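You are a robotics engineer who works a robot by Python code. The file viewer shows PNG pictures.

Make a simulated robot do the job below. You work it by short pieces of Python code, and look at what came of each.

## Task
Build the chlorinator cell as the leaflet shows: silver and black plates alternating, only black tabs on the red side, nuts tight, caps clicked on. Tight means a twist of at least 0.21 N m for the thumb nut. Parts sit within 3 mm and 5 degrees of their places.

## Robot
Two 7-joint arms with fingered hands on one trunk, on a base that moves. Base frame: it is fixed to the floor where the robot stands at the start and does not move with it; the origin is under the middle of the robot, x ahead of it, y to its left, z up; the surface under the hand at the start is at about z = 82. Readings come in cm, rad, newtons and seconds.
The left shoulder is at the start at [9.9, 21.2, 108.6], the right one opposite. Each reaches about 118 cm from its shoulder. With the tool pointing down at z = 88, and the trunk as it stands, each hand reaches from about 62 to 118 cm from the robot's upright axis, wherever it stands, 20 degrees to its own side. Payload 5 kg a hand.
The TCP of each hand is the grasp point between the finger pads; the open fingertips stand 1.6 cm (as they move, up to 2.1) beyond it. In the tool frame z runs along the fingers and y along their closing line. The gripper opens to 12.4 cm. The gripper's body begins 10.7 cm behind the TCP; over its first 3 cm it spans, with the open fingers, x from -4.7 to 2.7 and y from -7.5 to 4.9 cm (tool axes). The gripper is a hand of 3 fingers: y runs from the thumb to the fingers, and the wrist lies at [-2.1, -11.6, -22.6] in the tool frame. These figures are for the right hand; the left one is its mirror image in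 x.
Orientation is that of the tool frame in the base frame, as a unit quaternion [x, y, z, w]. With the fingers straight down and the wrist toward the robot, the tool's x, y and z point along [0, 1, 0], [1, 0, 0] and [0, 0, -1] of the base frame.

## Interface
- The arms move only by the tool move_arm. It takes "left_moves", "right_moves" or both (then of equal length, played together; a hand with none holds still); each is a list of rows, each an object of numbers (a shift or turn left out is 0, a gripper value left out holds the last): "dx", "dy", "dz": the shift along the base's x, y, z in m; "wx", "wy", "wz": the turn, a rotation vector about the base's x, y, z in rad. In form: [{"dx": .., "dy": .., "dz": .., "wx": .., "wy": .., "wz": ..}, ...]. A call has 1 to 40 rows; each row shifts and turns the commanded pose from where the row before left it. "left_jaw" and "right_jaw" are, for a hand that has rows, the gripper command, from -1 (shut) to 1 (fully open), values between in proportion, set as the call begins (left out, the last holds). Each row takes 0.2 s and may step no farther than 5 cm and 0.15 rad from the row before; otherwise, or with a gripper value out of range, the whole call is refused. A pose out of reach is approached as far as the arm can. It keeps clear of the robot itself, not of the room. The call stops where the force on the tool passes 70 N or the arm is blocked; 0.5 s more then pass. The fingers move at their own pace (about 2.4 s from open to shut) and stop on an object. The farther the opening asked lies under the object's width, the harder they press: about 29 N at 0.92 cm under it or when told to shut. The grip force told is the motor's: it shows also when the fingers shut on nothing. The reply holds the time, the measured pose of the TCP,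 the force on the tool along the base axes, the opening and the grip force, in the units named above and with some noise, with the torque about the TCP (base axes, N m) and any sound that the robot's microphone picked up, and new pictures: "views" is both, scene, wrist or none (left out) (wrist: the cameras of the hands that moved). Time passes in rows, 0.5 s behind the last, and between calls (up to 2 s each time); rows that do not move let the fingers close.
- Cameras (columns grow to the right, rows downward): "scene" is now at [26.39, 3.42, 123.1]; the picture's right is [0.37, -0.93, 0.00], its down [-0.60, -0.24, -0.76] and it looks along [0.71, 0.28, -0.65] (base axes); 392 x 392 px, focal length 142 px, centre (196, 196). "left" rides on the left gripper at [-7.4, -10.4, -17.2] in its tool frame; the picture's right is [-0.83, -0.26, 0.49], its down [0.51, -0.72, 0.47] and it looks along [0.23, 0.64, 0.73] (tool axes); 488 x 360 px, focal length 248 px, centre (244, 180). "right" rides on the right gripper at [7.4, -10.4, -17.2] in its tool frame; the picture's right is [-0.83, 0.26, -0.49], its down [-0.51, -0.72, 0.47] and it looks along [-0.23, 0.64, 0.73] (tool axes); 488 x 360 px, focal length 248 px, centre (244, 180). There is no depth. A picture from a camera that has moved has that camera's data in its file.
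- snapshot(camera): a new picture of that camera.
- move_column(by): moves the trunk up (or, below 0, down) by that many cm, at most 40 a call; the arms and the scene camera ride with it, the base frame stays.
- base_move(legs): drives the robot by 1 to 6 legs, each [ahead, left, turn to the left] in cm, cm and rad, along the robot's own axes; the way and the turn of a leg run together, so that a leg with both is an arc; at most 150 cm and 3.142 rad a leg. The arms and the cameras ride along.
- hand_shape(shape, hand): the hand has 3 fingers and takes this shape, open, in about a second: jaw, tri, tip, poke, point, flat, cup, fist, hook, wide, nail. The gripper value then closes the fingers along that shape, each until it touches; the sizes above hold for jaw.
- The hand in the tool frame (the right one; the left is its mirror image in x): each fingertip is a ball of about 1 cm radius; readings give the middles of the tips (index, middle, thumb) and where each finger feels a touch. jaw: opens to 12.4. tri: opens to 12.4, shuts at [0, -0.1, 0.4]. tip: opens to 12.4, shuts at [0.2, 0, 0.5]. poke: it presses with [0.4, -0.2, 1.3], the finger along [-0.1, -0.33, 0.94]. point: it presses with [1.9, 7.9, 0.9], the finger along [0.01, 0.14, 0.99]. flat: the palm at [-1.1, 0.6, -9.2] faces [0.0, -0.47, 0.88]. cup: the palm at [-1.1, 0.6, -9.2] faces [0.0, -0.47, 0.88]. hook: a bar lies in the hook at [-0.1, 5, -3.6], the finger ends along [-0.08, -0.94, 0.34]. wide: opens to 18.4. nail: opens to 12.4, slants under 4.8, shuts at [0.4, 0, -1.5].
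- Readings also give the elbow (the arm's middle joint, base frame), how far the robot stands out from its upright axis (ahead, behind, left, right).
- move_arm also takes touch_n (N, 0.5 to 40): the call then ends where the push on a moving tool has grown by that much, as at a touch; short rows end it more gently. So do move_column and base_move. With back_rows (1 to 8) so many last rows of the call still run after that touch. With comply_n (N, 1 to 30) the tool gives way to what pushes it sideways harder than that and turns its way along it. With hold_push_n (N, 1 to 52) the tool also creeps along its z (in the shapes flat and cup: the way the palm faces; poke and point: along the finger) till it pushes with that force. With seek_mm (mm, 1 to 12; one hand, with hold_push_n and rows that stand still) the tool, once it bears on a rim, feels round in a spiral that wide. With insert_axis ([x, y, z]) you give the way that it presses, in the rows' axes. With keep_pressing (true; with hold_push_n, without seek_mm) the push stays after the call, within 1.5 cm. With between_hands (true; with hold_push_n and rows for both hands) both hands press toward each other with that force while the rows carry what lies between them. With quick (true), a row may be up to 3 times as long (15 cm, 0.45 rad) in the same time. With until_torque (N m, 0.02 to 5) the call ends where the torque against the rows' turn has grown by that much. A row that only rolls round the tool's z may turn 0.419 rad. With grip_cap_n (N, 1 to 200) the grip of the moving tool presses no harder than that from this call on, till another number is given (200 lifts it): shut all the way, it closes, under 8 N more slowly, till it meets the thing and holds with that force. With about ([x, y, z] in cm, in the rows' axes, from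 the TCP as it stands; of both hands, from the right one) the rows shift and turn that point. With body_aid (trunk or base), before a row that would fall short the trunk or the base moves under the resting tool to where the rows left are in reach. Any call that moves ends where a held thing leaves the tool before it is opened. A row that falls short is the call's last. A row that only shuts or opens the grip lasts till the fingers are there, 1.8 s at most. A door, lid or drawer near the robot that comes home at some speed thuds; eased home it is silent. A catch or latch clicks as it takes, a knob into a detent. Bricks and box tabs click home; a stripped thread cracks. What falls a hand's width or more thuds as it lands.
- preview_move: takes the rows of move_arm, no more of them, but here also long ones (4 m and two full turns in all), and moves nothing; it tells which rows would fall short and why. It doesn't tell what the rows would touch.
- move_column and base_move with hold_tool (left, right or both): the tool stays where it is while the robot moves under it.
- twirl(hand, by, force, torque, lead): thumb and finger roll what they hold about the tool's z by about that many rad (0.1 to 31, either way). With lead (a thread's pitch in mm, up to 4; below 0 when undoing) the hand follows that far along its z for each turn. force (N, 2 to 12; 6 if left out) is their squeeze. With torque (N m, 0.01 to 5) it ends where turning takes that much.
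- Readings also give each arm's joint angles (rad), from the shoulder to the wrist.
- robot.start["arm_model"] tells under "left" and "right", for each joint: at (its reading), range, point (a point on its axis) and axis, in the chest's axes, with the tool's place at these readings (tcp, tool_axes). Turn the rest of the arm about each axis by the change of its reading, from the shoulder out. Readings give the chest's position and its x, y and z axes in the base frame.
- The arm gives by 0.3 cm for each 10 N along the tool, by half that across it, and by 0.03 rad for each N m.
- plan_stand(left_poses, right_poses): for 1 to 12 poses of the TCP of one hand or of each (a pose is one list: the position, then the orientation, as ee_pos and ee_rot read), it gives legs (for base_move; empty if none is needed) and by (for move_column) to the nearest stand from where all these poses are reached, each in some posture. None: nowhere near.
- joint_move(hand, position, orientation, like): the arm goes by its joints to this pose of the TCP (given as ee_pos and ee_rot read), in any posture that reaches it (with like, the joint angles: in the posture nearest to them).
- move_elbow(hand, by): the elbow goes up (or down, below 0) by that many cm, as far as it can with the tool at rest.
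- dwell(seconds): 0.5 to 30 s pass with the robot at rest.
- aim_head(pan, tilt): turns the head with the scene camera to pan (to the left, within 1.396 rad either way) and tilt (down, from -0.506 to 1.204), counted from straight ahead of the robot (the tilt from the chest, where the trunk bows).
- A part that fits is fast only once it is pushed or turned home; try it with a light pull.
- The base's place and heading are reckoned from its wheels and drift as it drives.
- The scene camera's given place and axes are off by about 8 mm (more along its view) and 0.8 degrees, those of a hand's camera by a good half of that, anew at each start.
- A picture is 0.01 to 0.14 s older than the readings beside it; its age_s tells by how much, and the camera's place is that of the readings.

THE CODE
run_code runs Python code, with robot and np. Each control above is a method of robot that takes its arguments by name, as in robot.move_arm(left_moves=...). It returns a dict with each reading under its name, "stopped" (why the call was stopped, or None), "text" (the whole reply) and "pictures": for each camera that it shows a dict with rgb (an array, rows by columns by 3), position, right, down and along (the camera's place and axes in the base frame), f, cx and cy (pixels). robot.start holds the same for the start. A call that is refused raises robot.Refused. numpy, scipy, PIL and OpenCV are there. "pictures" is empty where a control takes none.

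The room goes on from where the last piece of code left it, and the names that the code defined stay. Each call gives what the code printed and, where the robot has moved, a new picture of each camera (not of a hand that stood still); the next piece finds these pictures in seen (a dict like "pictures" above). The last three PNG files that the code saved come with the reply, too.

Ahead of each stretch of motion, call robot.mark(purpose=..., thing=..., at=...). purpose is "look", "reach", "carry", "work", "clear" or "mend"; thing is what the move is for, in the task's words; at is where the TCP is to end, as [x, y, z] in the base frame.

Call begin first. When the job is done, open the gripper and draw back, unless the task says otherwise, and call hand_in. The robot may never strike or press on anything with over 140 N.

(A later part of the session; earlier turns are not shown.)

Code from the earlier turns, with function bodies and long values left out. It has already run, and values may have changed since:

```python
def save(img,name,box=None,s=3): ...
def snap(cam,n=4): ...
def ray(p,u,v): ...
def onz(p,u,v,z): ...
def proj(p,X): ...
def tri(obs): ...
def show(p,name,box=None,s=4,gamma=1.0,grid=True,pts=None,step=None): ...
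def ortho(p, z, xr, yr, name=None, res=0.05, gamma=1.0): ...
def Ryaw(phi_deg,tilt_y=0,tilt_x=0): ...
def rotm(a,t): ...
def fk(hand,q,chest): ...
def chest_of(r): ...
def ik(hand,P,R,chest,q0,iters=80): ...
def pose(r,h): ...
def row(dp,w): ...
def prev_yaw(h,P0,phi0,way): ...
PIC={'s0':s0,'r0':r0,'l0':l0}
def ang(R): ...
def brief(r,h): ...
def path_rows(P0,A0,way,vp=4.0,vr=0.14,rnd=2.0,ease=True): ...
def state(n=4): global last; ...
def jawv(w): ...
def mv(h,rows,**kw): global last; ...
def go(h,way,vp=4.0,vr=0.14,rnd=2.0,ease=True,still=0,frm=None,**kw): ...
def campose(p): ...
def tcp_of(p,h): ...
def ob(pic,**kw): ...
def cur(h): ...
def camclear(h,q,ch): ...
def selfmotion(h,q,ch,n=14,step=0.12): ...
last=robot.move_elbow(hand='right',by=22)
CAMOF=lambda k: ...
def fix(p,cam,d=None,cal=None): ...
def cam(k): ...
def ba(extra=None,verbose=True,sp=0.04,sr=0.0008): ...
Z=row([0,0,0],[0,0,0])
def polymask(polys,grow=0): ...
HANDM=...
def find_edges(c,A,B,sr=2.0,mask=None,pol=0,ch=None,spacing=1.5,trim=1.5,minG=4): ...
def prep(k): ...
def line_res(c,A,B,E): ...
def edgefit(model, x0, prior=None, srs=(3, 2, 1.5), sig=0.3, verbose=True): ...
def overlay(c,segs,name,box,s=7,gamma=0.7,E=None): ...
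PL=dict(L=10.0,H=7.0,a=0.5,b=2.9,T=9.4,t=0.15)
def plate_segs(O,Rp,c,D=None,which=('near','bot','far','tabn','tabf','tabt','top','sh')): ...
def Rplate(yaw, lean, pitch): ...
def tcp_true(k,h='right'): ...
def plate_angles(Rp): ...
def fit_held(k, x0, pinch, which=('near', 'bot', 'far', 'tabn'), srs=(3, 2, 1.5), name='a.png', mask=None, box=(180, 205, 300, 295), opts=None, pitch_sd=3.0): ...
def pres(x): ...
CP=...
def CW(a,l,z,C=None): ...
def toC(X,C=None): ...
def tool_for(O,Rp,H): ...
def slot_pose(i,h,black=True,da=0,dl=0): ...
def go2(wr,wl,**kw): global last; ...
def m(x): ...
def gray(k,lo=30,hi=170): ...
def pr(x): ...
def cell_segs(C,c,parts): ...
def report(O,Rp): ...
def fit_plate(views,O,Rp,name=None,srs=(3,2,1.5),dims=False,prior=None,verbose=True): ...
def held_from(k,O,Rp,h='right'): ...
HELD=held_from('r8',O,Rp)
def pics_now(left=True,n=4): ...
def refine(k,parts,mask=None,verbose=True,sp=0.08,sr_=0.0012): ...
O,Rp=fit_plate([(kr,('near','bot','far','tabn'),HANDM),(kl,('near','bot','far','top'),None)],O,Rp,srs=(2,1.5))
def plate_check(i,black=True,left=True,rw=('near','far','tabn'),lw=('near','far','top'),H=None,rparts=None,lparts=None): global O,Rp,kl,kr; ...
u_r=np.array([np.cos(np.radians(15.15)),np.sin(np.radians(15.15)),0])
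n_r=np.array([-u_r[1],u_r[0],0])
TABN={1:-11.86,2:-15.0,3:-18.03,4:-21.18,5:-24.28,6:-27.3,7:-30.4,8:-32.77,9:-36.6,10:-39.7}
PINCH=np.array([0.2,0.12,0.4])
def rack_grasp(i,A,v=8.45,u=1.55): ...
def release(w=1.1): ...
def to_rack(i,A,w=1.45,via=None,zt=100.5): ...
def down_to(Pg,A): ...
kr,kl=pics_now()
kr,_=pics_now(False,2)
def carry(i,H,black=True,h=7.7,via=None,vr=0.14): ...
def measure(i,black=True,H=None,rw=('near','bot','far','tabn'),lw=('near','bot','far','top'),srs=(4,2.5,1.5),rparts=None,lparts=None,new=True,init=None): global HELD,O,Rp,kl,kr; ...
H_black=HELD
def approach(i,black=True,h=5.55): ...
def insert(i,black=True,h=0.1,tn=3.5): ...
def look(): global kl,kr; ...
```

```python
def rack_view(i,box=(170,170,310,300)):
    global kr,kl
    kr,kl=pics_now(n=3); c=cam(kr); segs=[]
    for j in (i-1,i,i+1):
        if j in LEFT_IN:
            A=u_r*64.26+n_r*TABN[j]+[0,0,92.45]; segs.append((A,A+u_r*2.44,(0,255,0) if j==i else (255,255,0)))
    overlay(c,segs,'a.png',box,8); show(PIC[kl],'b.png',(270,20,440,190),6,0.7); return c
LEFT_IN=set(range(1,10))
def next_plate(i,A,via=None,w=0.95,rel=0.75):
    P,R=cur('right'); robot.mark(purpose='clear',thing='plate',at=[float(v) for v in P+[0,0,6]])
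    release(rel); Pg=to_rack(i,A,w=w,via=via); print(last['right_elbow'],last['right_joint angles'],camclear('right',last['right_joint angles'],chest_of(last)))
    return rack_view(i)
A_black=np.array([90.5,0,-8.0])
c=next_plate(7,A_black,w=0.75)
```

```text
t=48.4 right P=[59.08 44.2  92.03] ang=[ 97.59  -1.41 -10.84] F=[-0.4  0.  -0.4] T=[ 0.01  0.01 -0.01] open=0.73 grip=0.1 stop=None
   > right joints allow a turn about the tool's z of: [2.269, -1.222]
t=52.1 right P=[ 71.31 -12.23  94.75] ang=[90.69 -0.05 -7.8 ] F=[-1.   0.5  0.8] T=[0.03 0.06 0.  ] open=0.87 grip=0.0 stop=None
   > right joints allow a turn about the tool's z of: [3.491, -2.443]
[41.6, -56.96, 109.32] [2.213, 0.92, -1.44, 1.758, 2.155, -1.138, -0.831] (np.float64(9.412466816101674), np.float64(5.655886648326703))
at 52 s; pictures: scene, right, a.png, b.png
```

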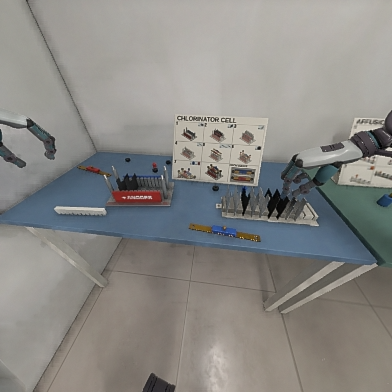

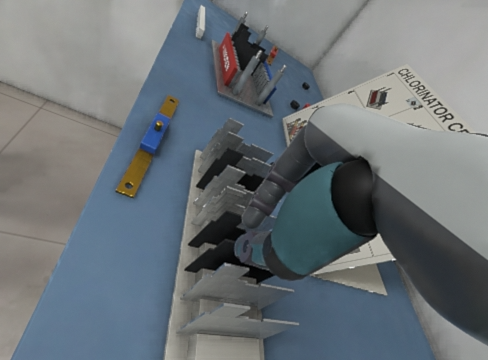

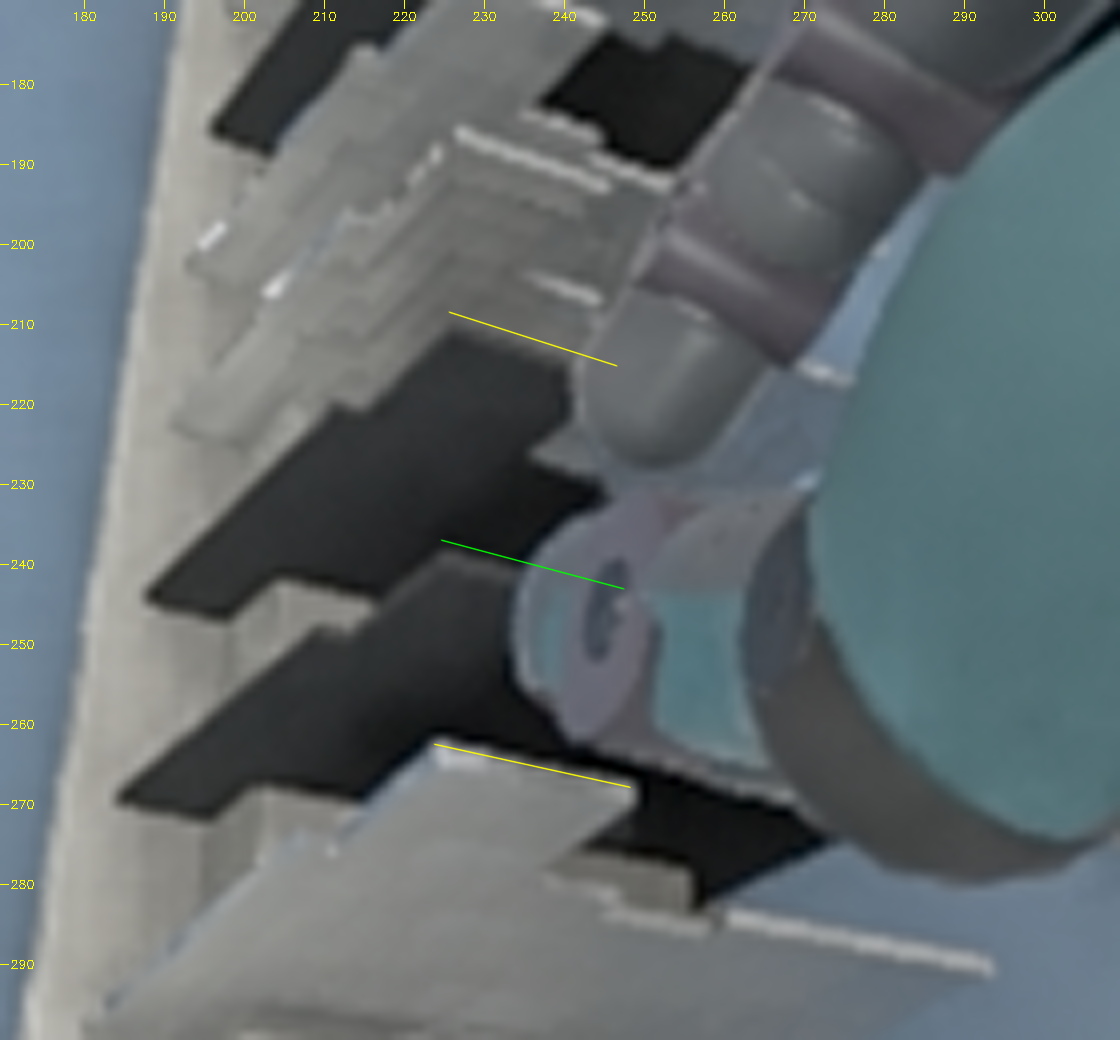

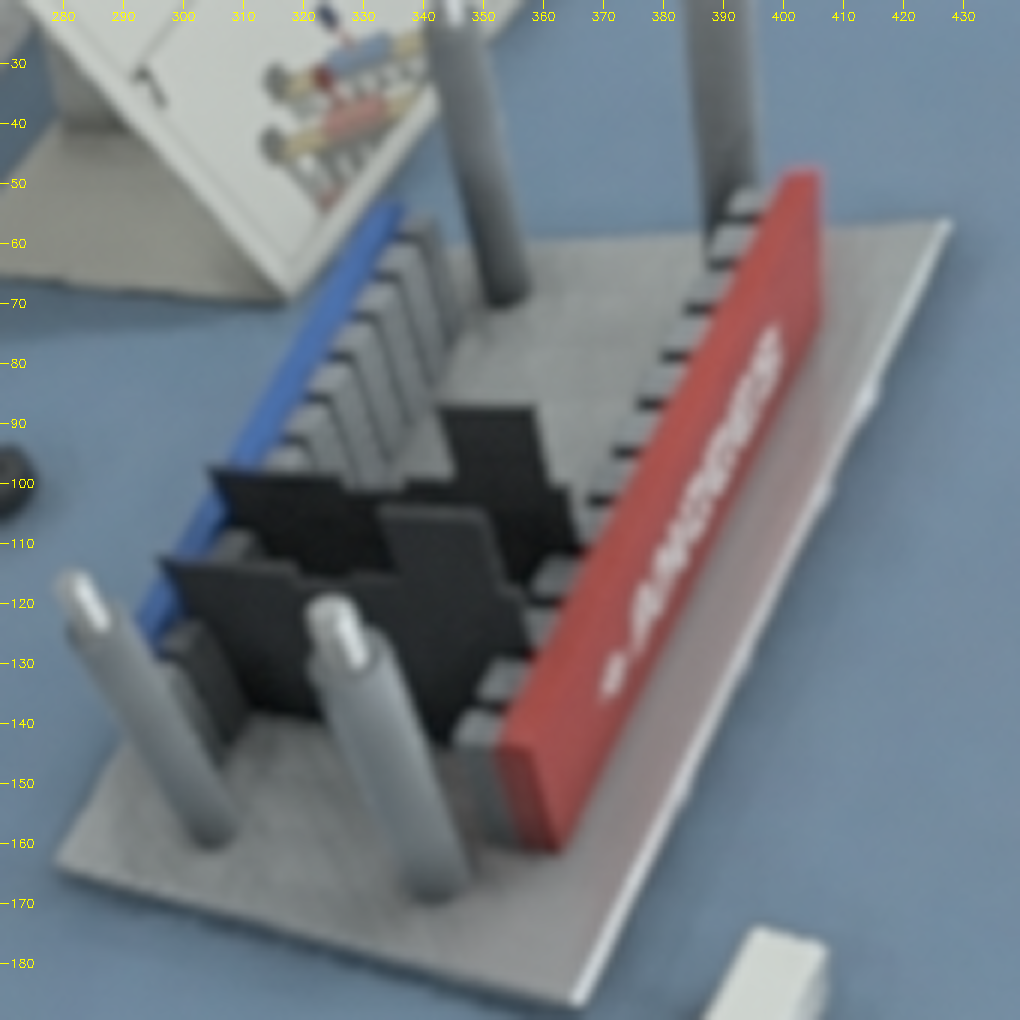

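```python
def grab(i,A,**k):
    Pg=rack_grasp(i,A,**k); r=down_to(Pg,A)
    if r['stopped']: return False
    r=mv('right',[Z],jaw=-1); print(r['right_fingertips']); LEFT_IN.discard(i); return True
TABN[7]=-30.42; TABN[6]=-27.5
H_black=HELD
if grab(7,A_black):
    carry(6,H_black); measure(6,H=H_black)
```

```text
t=53.7 right P=[ 71.11 -12.19  91.91] ang=[90.22 -0.13 -7.8 ] F=[0.2 0.3 0.2] T=[-0.03  0.    0.  ] open=0.87 grip=0.0 stop=None
   > right joints allow a turn about the tool's z of: [3.491, -2.443]
miss [-0.15  0.22  0.06] [-0.41 -0.1   0.08]
t=55.1 right P=[ 71.11 -12.19  91.91] ang=[90.22 -0.13 -7.8 ] F=[-0.8  0.1  0.4] T=[ 0.05 -0.02  0.01] open=0.09 grip=29.2 stop=None
   > right joints allow a turn about the tool's z of: [3.491, -2.443]
[[0.39, 0.67, 0.35], [-1.28, -0.52, -6.27], [-0.1, -0.82, 0.23]]
t=60.0 right P=[60.06 41.09 99.68] ang=[ 98.16  -1.46 -10.71] F=[ 0.7  0.9 -1.1] T=[0.01 0.   0.01] open=0.02 grip=28.6 stop=None
   > right joints allow a turn about the tool's z of: [1.92, -1.571]
r18 dp [-0.09  0.02  0.05  0.02  0.27  0.12] n 32 rms 0.31
l10 dp [ 0.02  0.01  0.05 -0.16 -0.   -0.06] n 34 rms 0.39
tab-side corner [-5.19  0.04  7.76] other corner [4.71 0.1  7.72] tab top [-3.54  0.   17.24] yaw-psi 0.35 lean 0.29 pitch -0.26
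fit [58.41 40.96 90.81 23.81  2.23 -0.25] sd [0.02 0.02 0.03 0.13 0.19 0.21]
   edges [(26, -0.32, 0.12), (45, 0.24, 0.38), (8, -0.03, 0.08), (10, 0.4, 0.56), (29, -0.25, 0.29), (40, 0.2, 0.15), (25, 0.01, 0.24), (14, -0.17, 0.26)]
tab-side corner [-5.02  0.37  7.63] other corner [4.88 0.57 7.59] tab top [-3.37  0.04 17.1 ] yaw-psi 1.12 lean 2.23 pitch -0.25
grip at [ 1.35  8.42 -0.  ]
at 60 s; pictures: scene, right, a.png, b.png
```

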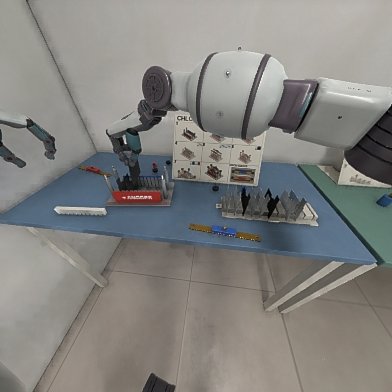

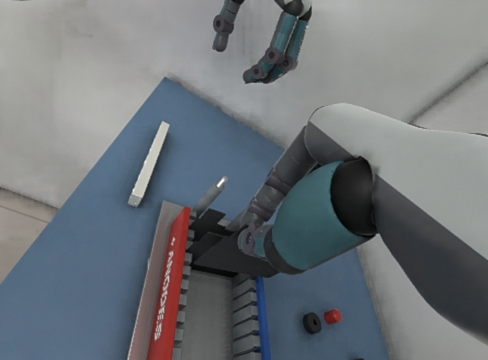

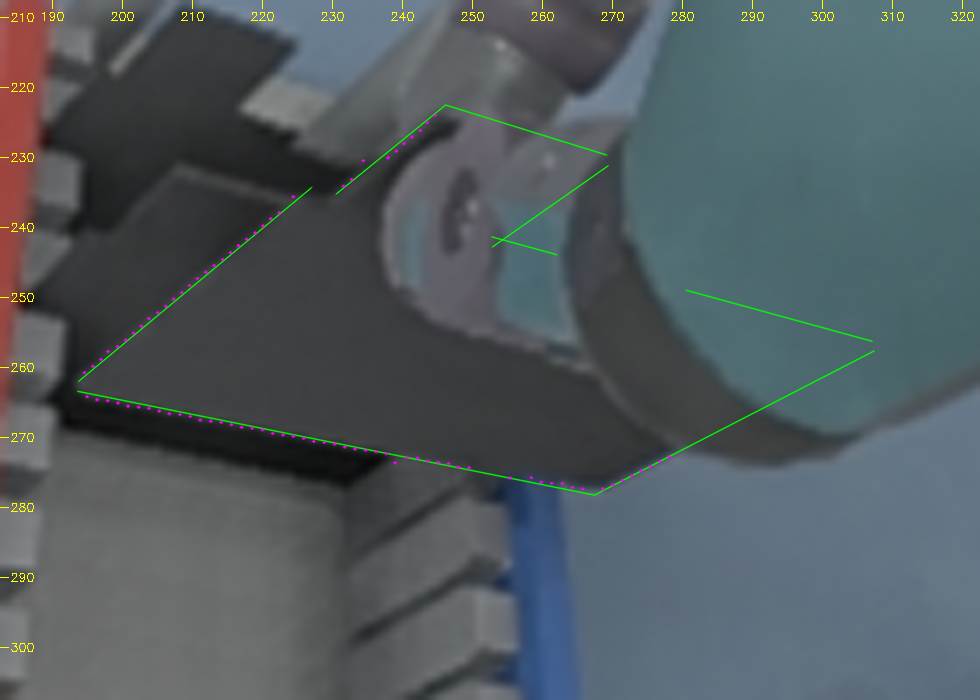

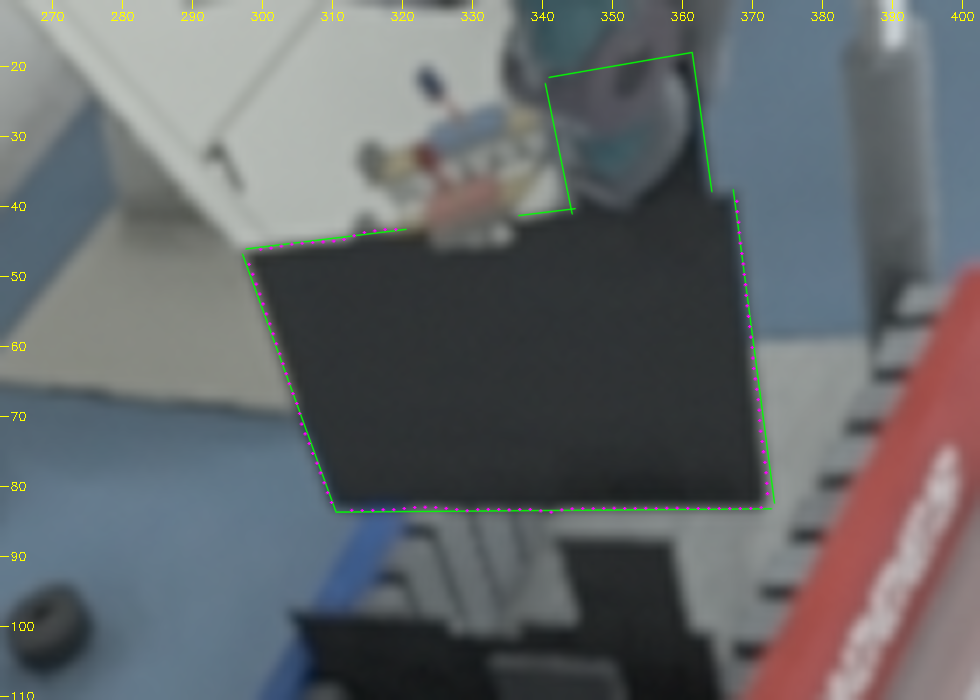

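```python
def aligned(i,tl=0.11,ta=0.16):
    a=toC(O); b=toC(O+Rp@[PL['L'],0,0]); l=(i-6)*CP['pitch']
    ok=abs(a[1]-l)<tl+0.08 and abs(b[1]-l)<tl+0.08 and abs(a[1]-b[1])<0.15 and abs((a[0]+b[0])/2)<ta+0.08; print('aligned',ok); return ok
approach(6); measure(6,srs=(2,1.5))
if aligned(6): insert(6,h=0.15); look()
```

```text
step [ 0.05 -0.05 -2.06] [-1.07 -0.84  2.08]
t=61.3 right P=[60.13 40.81 97.54] ang=[97.09 -2.14 -8.49] F=[0.  0.2 0.1] T=[-0.01  0.01  0.02] open=0.02 grip=29.0 stop=None
   > right joints allow a turn about the tool's z of: [1.745, -1.571]
r19 dp [-0.07 -0.12  0.03 -0.02  0.13  0.03] n 35 rms 0.45
l11 dp [ 0.   -0.01  0.04 -0.14 -0.02 -0.08] n 34 rms 0.47
tab-side corner [-4.97 -0.22  5.6 ] other corner [ 4.93 -0.23  5.58] tab top [-3.36 -0.19 15.07] yaw-psi -0.09 lean -0.19 pitch -0.07
fit [58.65 40.49 88.7  22.27  0.07 -0.1 ] sd [0.02 0.02 0.03 0.12 0.19 0.21]
   edges [(26, -0.26, 0.14), (47, 0.01, 0.34), (8, 0.02, 0.13), (10, 0.07, 0.27), (25, -0.13, 0.27), (29, 0.24, 0.27), (22, 0.01, 0.22), (13, -0.15, 0.09)]
tab-side corner [-4.97 -0.15  5.52] other corner [ 4.92 -0.23  5.51] tab top [-3.36 -0.18 15.  ] yaw-psi -0.43 lean 0.07 pitch -0.1
grip at [1.35 8.49 0.02]
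aligned False
at 61 s; pictures: scene, right, a.png, b.png
```

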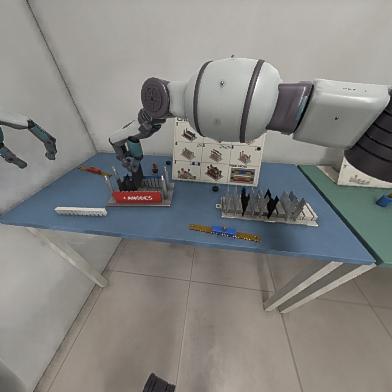

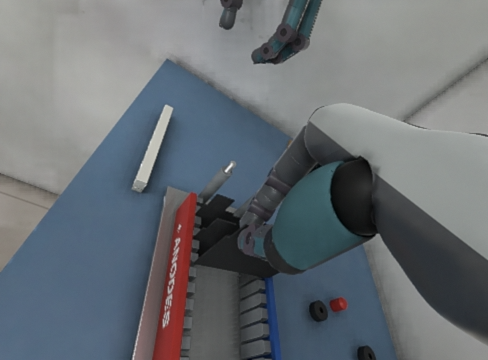

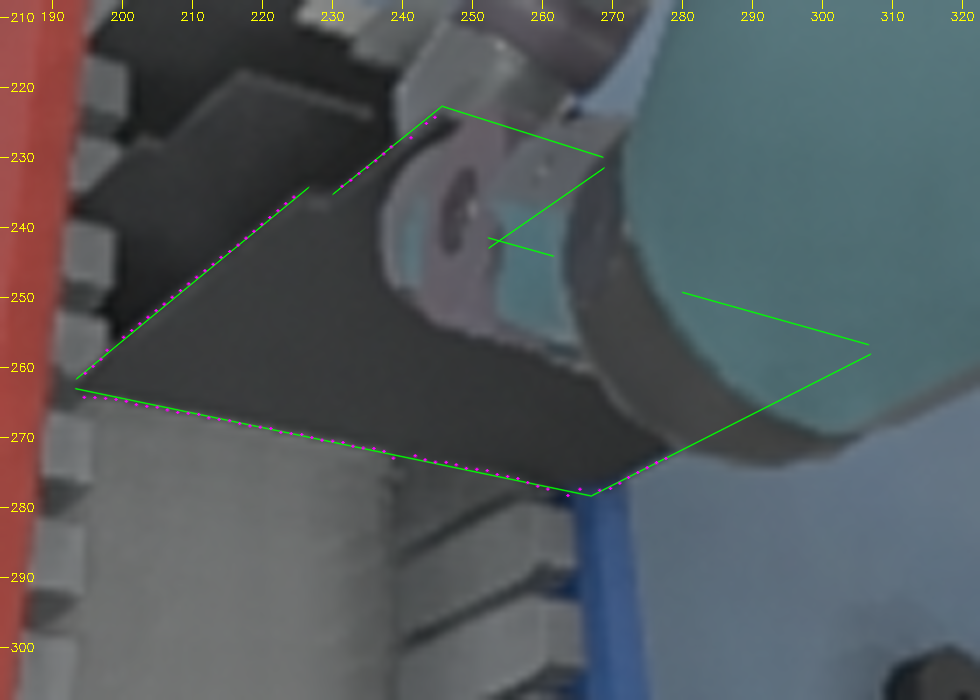

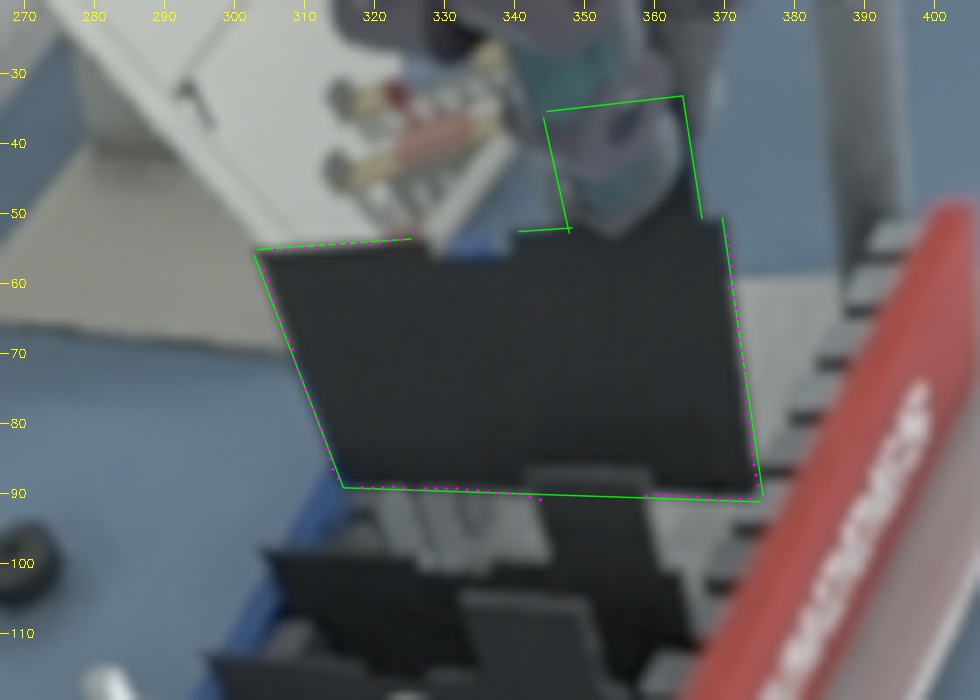

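```python
insert(6,h=0.15); look()
```

```text
step [-0.06  0.17 -5.37]
t=64.3 right P=[60.15 41.17 92.29] ang=[97.09 -2.14 -8.49] F=[-0.5 -0.1 -0.3] T=[0.02 0.02 0.  ] open=0.03 grip=28.9 stop=None
   > right joints allow a turn about the tool's z of: [2.618, -1.571]
went down 5.376049615893194 of 5.369704228105292
at 64 s; pictures: scene, right, a.png, b.png
```

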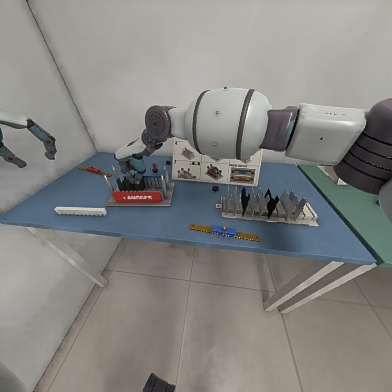

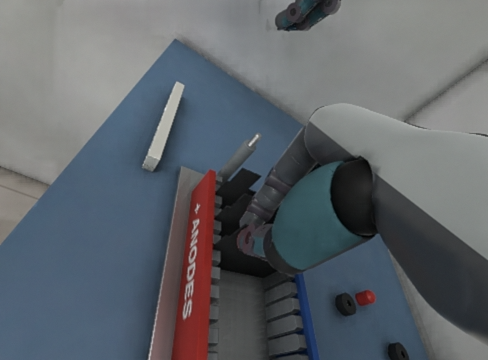

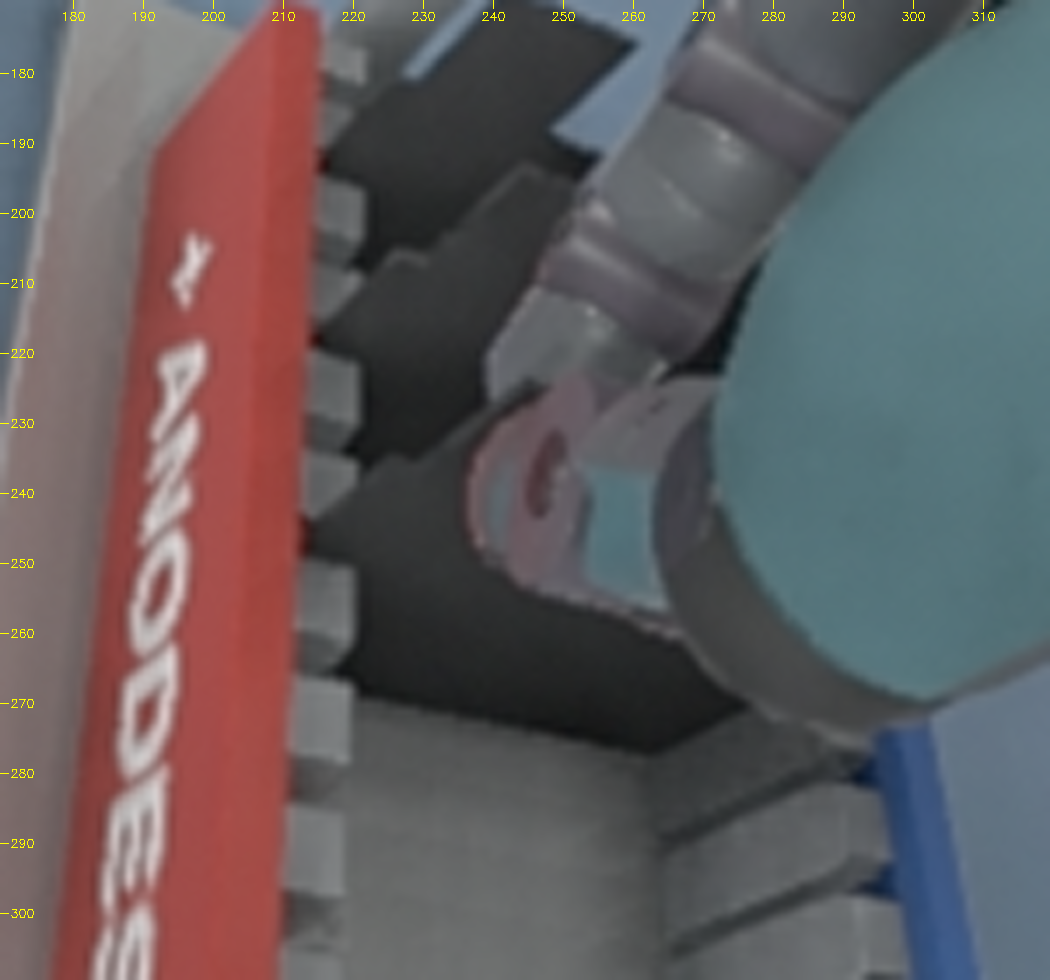

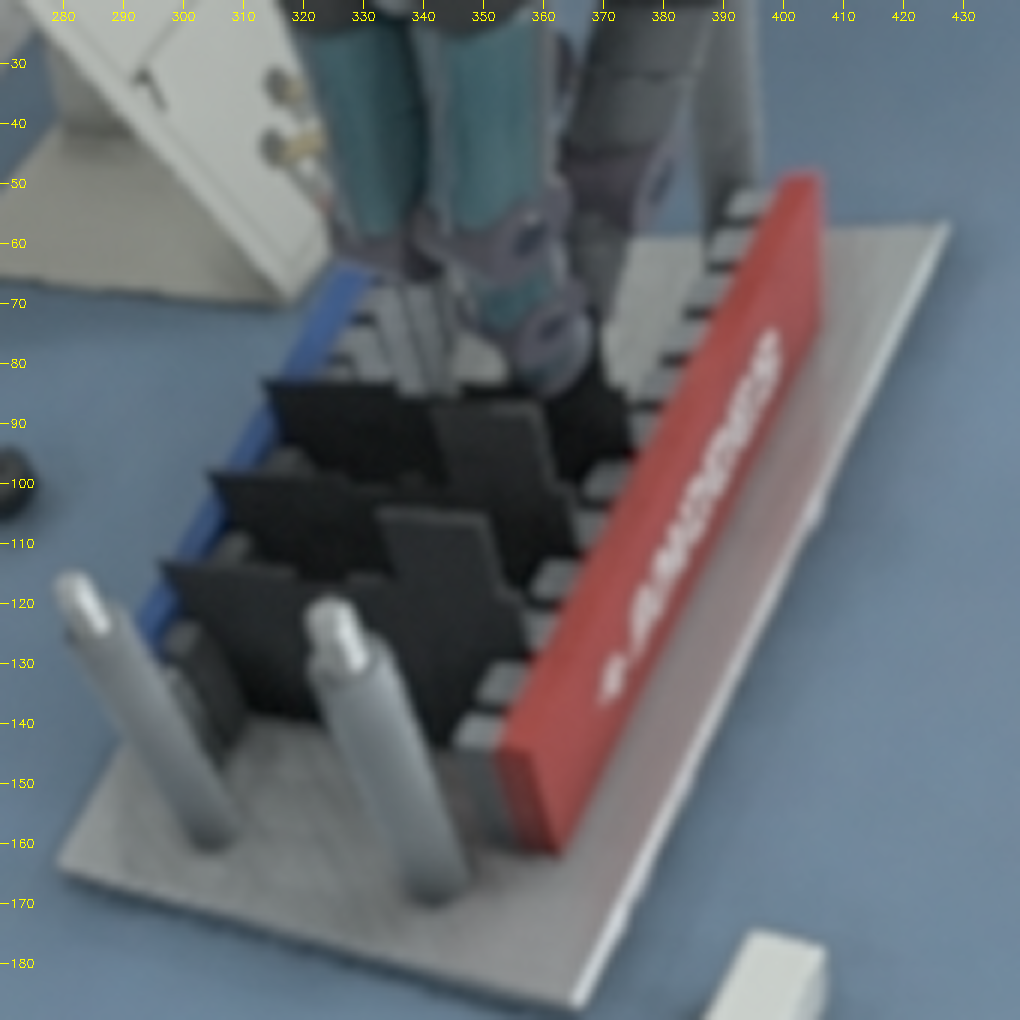

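```python
c=next_plate(6,A_black,w=0.75)
```

```text
t=65.5 right P=[60.14 41.16 92.3 ] ang=[97.09 -2.14 -8.49] F=[-0.4 -0.7  0. ] T=[0.   0.03 0.01] open=0.69 grip=0.1 stop=None
   > right joints allow a turn about the tool's z of: [2.618, -1.571]
t=68.9 right P=[70.69 -9.51 94.88] ang=[90.8  -0.06 -7.91] F=[-1.  -0.6 -0.5] T=[-0.01 -0.01  0.  ] open=0.64 grip=0.1 stop=None
   > right joints allow a turn about the tool's z of: [3.84, -2.443]
[42.69, -55.99, 110.71] [2.232, 0.89, -1.482, 1.782, 2.15, -1.086, -0.796] (np.float64(9.7386538395231), np.float64(5.0746008051989016))
at 69 s; pictures: scene, right, a.png, b.png
```

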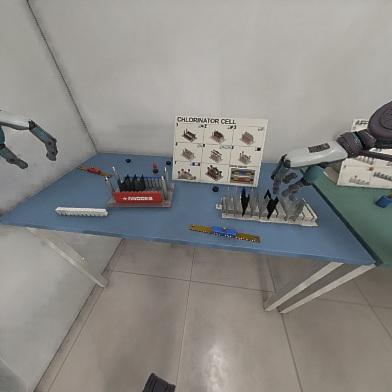

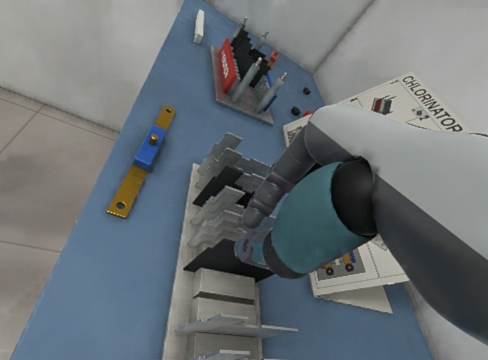

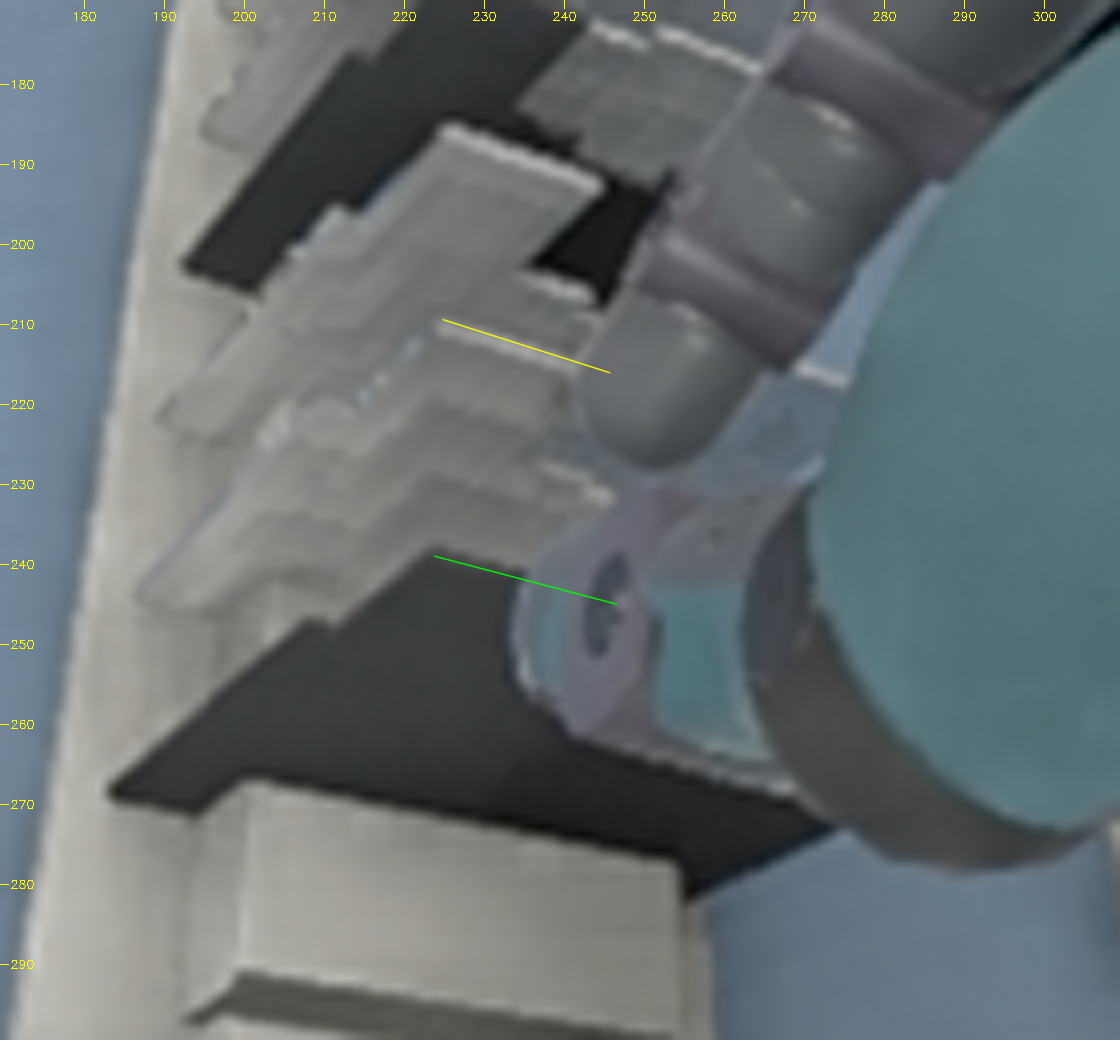

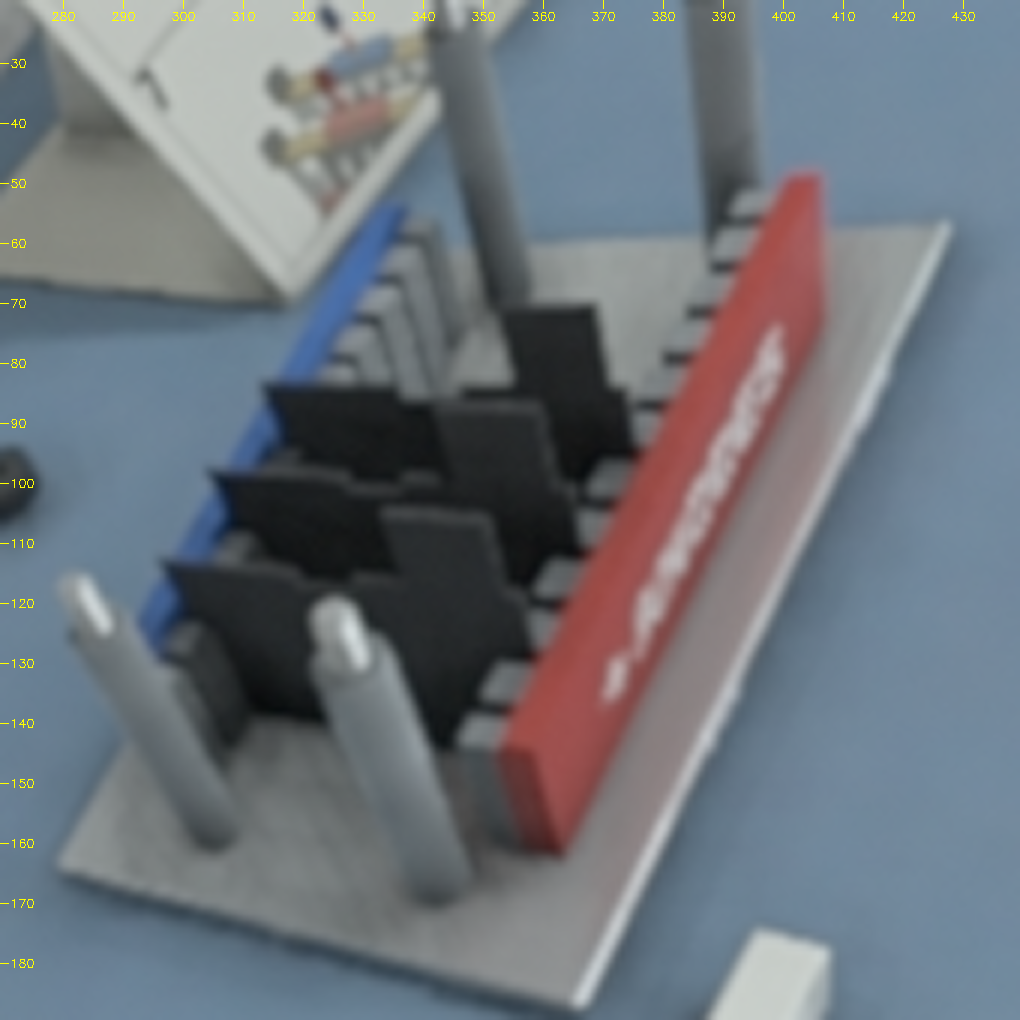

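```python
TABN[6]=-27.42
H_black=HELD
if grab(6,A_black):
    carry(4,H_black); measure(4,H=H_black,lparts=['rti','rbo','rLv','rRv','rRt','rLt','bLL','bR','bF','T+/1:5','T-/1:5'])
```

```text
t=70.5 right P=[70.1  -9.62 91.85] ang=[90.33 -0.14 -7.91] F=[-1.   0.3 -0.1] T=[ 0.    0.   -0.01] open=0.64 grip=0.0 stop=None
   > right joints allow a turn about the tool's z of: [3.316, -2.443]
miss [-0.33 -0.29  0.04] [-0.33 -0.11 -0.03]
t=71.4 right P=[70.12 -9.6  91.86] ang=[90.33 -0.14 -7.91] F=[ 0.6 -0.1  0. ] T=[0.03 0.02 0.01] open=0.04 grip=28.3 stop=None
   > right joints allow a turn about the tool's z of: [3.316, -2.443]
[[0.45, 0.69, 0.52], [-1.28, -0.49, -6.02], [0.02, -0.81, 0.34]]
t=76.1 right P=[61.16 38.05 99.73] ang=[97.35 -1.68 -8.28] F=[ 0.  -1.1 -3.5] T=[ 0.08  0.   -0.03] open=0.04 grip=28.9 stop=None
   > right joints allow a turn about the tool's z of: [1.92, -1.745]
r22 dp [-0.01 -0.06  0.22  0.01  0.07  0.11] n 24 rms 0.31
l14 dp [ 0.05  0.01  0.11  0.   -0.02 -0.03] n 26 rms 0.36
tab-side corner [-5.28 -2.99  7.81] other corner [ 4.62 -3.    7.73] tab top [-3.6  -3.   17.27] yaw-psi -0.07 lean 0.09 pitch -0.45
fit [59.21 37.68 91.18 23.71  0.21 -2.84] sd [0.02 0.02 0.03 0.12 0.17 0.2 ]
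   edges [(29, -0.13, 0.17), (30, 0.05, 0.53), (9, 0.01, 0.17), (9, 0.08, 0.18), (29, -0.19, 0.26), (40, 0.23, 0.14), (25, 0.24, 0.23), (14, -0.18, 0.09)]
tab-side corner [-5.54 -2.96  8.  ] other corner [ 4.34 -2.78  7.51] tab top [-3.48 -2.96 17.39] yaw-psi 1.01 lean 0.21 pitch -2.84
grip at [1.26 8.36 0.06]
at 76 s; pictures: scene, right, a.png, b.png
```

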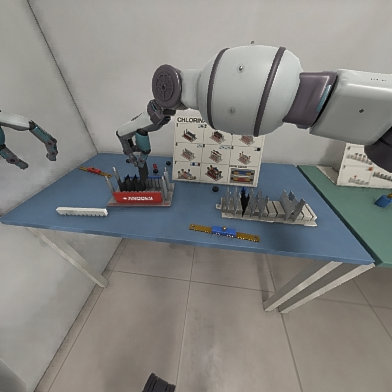

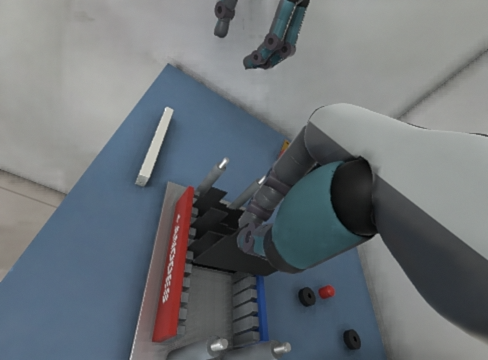

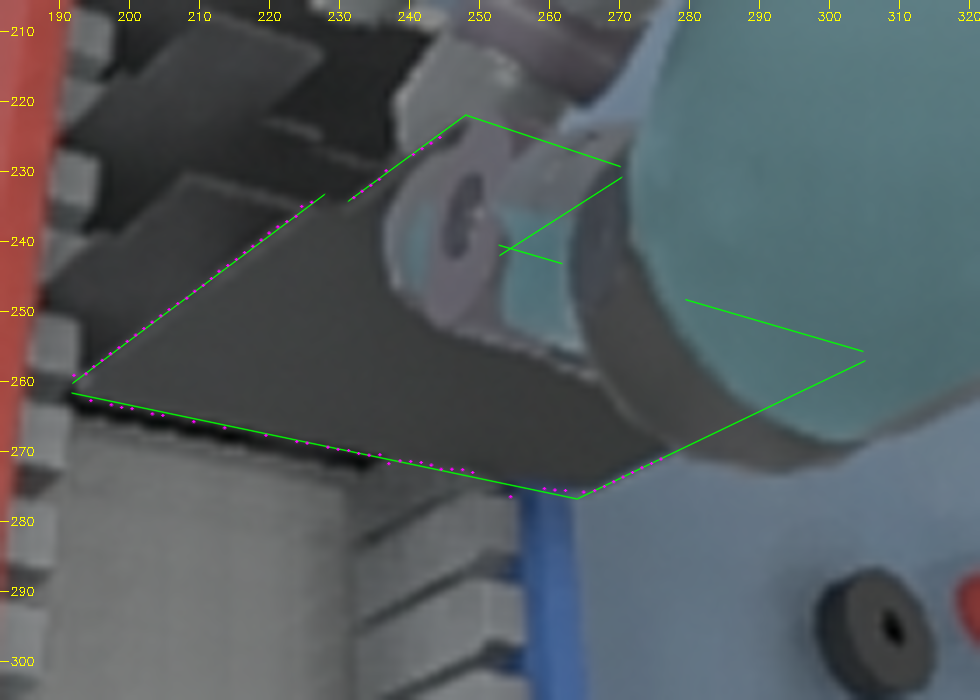

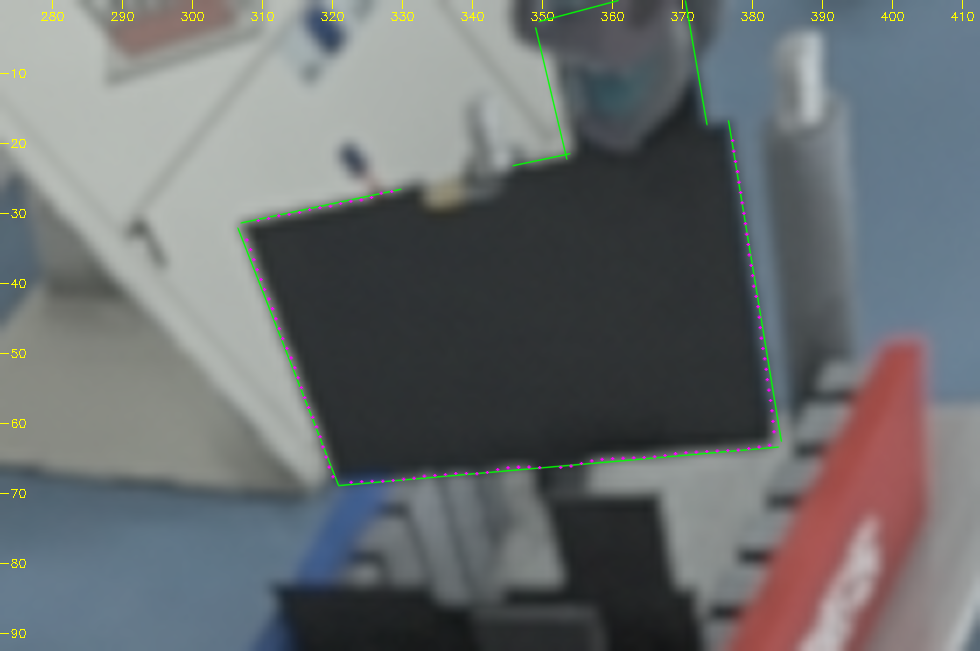

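```python
LP=['rti','rbo','rLv','rRv','rRt','rLt','bLL','bR','bF','T+/1:11','T-/1:11']
def aligned(i,tl=0.25,ta=0.3):
    a=toC(O); b=toC(O+Rp@[PL['L'],0,0]); l=(i-6)*CP['pitch']
    ok=abs(a[1]-l)<tl and abs(b[1]-l)<tl and abs(a[1]-b[1])<0.15 and abs((a[0]+b[0])/2)<ta and abs(a[2]-b[2])<0.15; print('aligned',ok); return ok
approach(4); measure(4,srs=(2,1.5),lparts=['rti','rbo','rLv','rRv','rRt','rLt','bLL','bR','bF','T+/1:3','T-/1:3','T+/5:5','T-/5:5'])
if aligned(4): insert(4,h=0.15); look()
```

```text
step [ 0.24 -0.16 -2.37] [-1.05 -2.79 -0.59]
t=77.3 right P=[61.58 38.08 97.36] ang=[96.31 -4.65 -9.18] F=[ 0.  -0.3 -0.4] T=[ 0.02  0.01 -0.02] open=0.04 grip=28.8 stop=None
   > right joints allow a turn about the tool's z of: [2.967, -1.92]
r23 dp [-0.03 -0.04  0.18 -0.01  0.2   0.11] n 24 rms 0.41
l15 dp [ 0.03  0.1   0.06 -0.    0.02  0.02] n 25 rms 0.36
tab-side corner [-4.57 -3.27  5.55] other corner [ 5.33 -3.28  5.56] tab top [-2.98 -3.29 15.03] yaw-psi -0.04 lean 0.13 pitch 0.07
fit [60.22 37.81 88.73 22.28  0.15 -0.1 ] sd [0.02 0.02 0.03 0.12 0.19 0.23]
   edges [(29, -0.18, 0.21), (45, 0.06, 0.34), (10, -0.07, 0.07), (9, 0.09, 0.15), (26, -0.26, 0.26), (29, 0.23, 0.23), (23, 0.13, 0.21), (13, -0.15, 0.14)]
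tab-side corner [-4.57 -3.23  5.55] other corner [ 5.33 -3.3   5.54] tab top [-2.95 -3.26 15.03] yaw-psi -0.42 lean 0.15 pitch -0.1
grip at [1.24 8.36 0.1 ]
aligned False
at 77 s; pictures: scene, right, a.png, b.png
```

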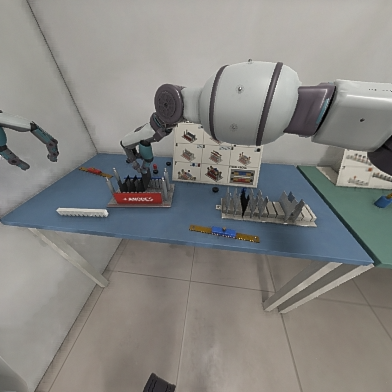

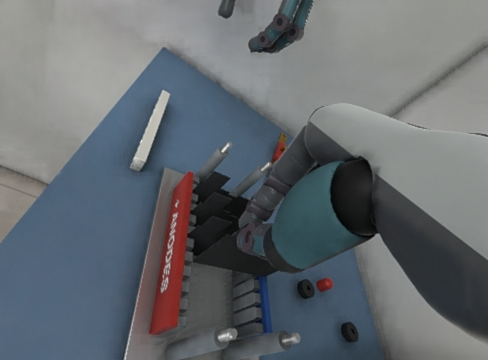

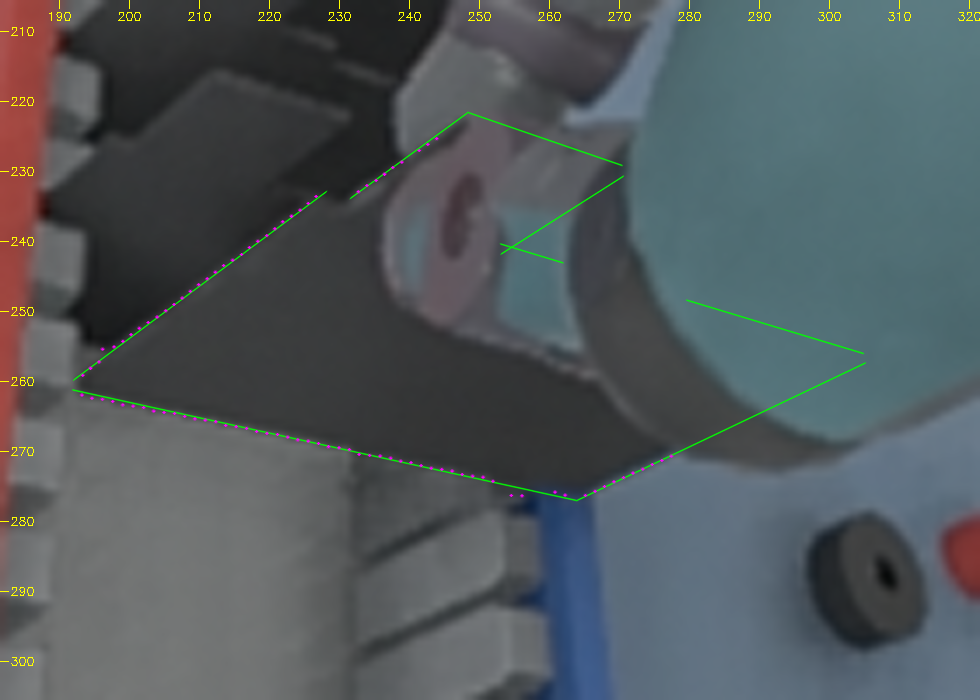

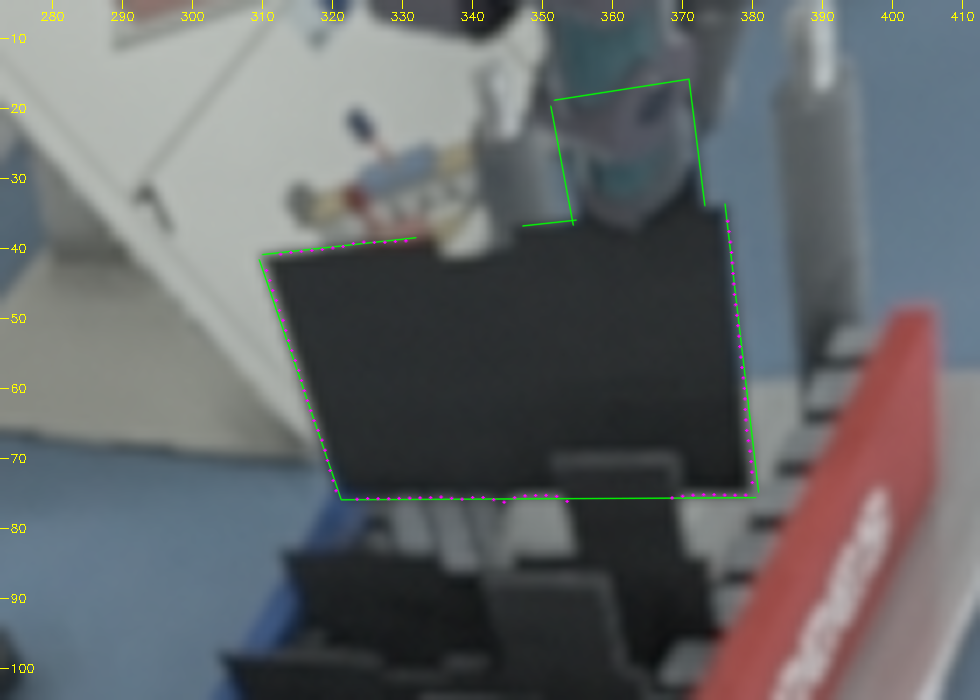

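```python
for _ in range(2):
    r=robot.dwell(seconds=0.5); last=r; brief(r,'right'); print(cur('right')[0],r['chest position'],r['left_ee_pos'])
measure(4,srs=(2,1.5),lparts=['rti','rbo','rLv','rRv','rRt','rLt','bLL','bR','bF','T+/1:3','T-/1:3','T+/5:5','T-/5:5'])
```

```text
t=77.8 right P=[61.55 38.08 97.36] ang=[96.31 -4.65 -9.18] F=[-0.3  0.4 -1.5] T=[0.   0.01 0.01] open=0.04 grip=28.6 stop=None
[61.68 38.05 97.33] [8.14, -0.05, 110.78] [47.02, 66.07, 102.17]
t=78.3 right P=[61.55 38.08 97.37] ang=[96.31 -4.65 -9.18] F=[-0.6  0.3 -0.6] T=[-0.01  0.    0.  ] open=0.04 grip=28.9 stop=None
[61.68 38.05 97.34] [8.14, -0.05, 110.78] [47.02, 66.07, 102.18]
r24 dp [-0.02 -0.03  0.18 -0.02  0.23  0.12] n 24 rms 0.38
l16 dp [ 0.02  0.1   0.06 -0.    0.    0.02] n 26 rms 0.4
tab-side corner [-4.6  -3.2   5.57] other corner [ 5.3  -3.27  5.54] tab top [-2.98 -3.24 15.04] yaw-psi -0.4 lean 0.16 pitch -0.12
fit [60.17 37.82 88.74 22.27  0.35 -0.03] sd [0.02 0.02 0.03 0.12 0.19 0.22]
   edges [(27, -0.16, 0.22), (44, 0.09, 0.3), (10, -0.08, 0.08), (9, 0.06, 0.14), (26, -0.2, 0.24), (29, 0.21, 0.19), (23, 0.25, 0.21), (13, -0.12, 0.12)]
tab-side corner [-4.61 -3.19  5.56] other corner [ 5.29 -3.27  5.55] tab top [-3.   -3.26 15.03] yaw-psi -0.43 lean 0.35 pitch -0.03
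grip at [1.26 8.37 0.07]
at 78 s; pictures: scene, a.png, b.png
```

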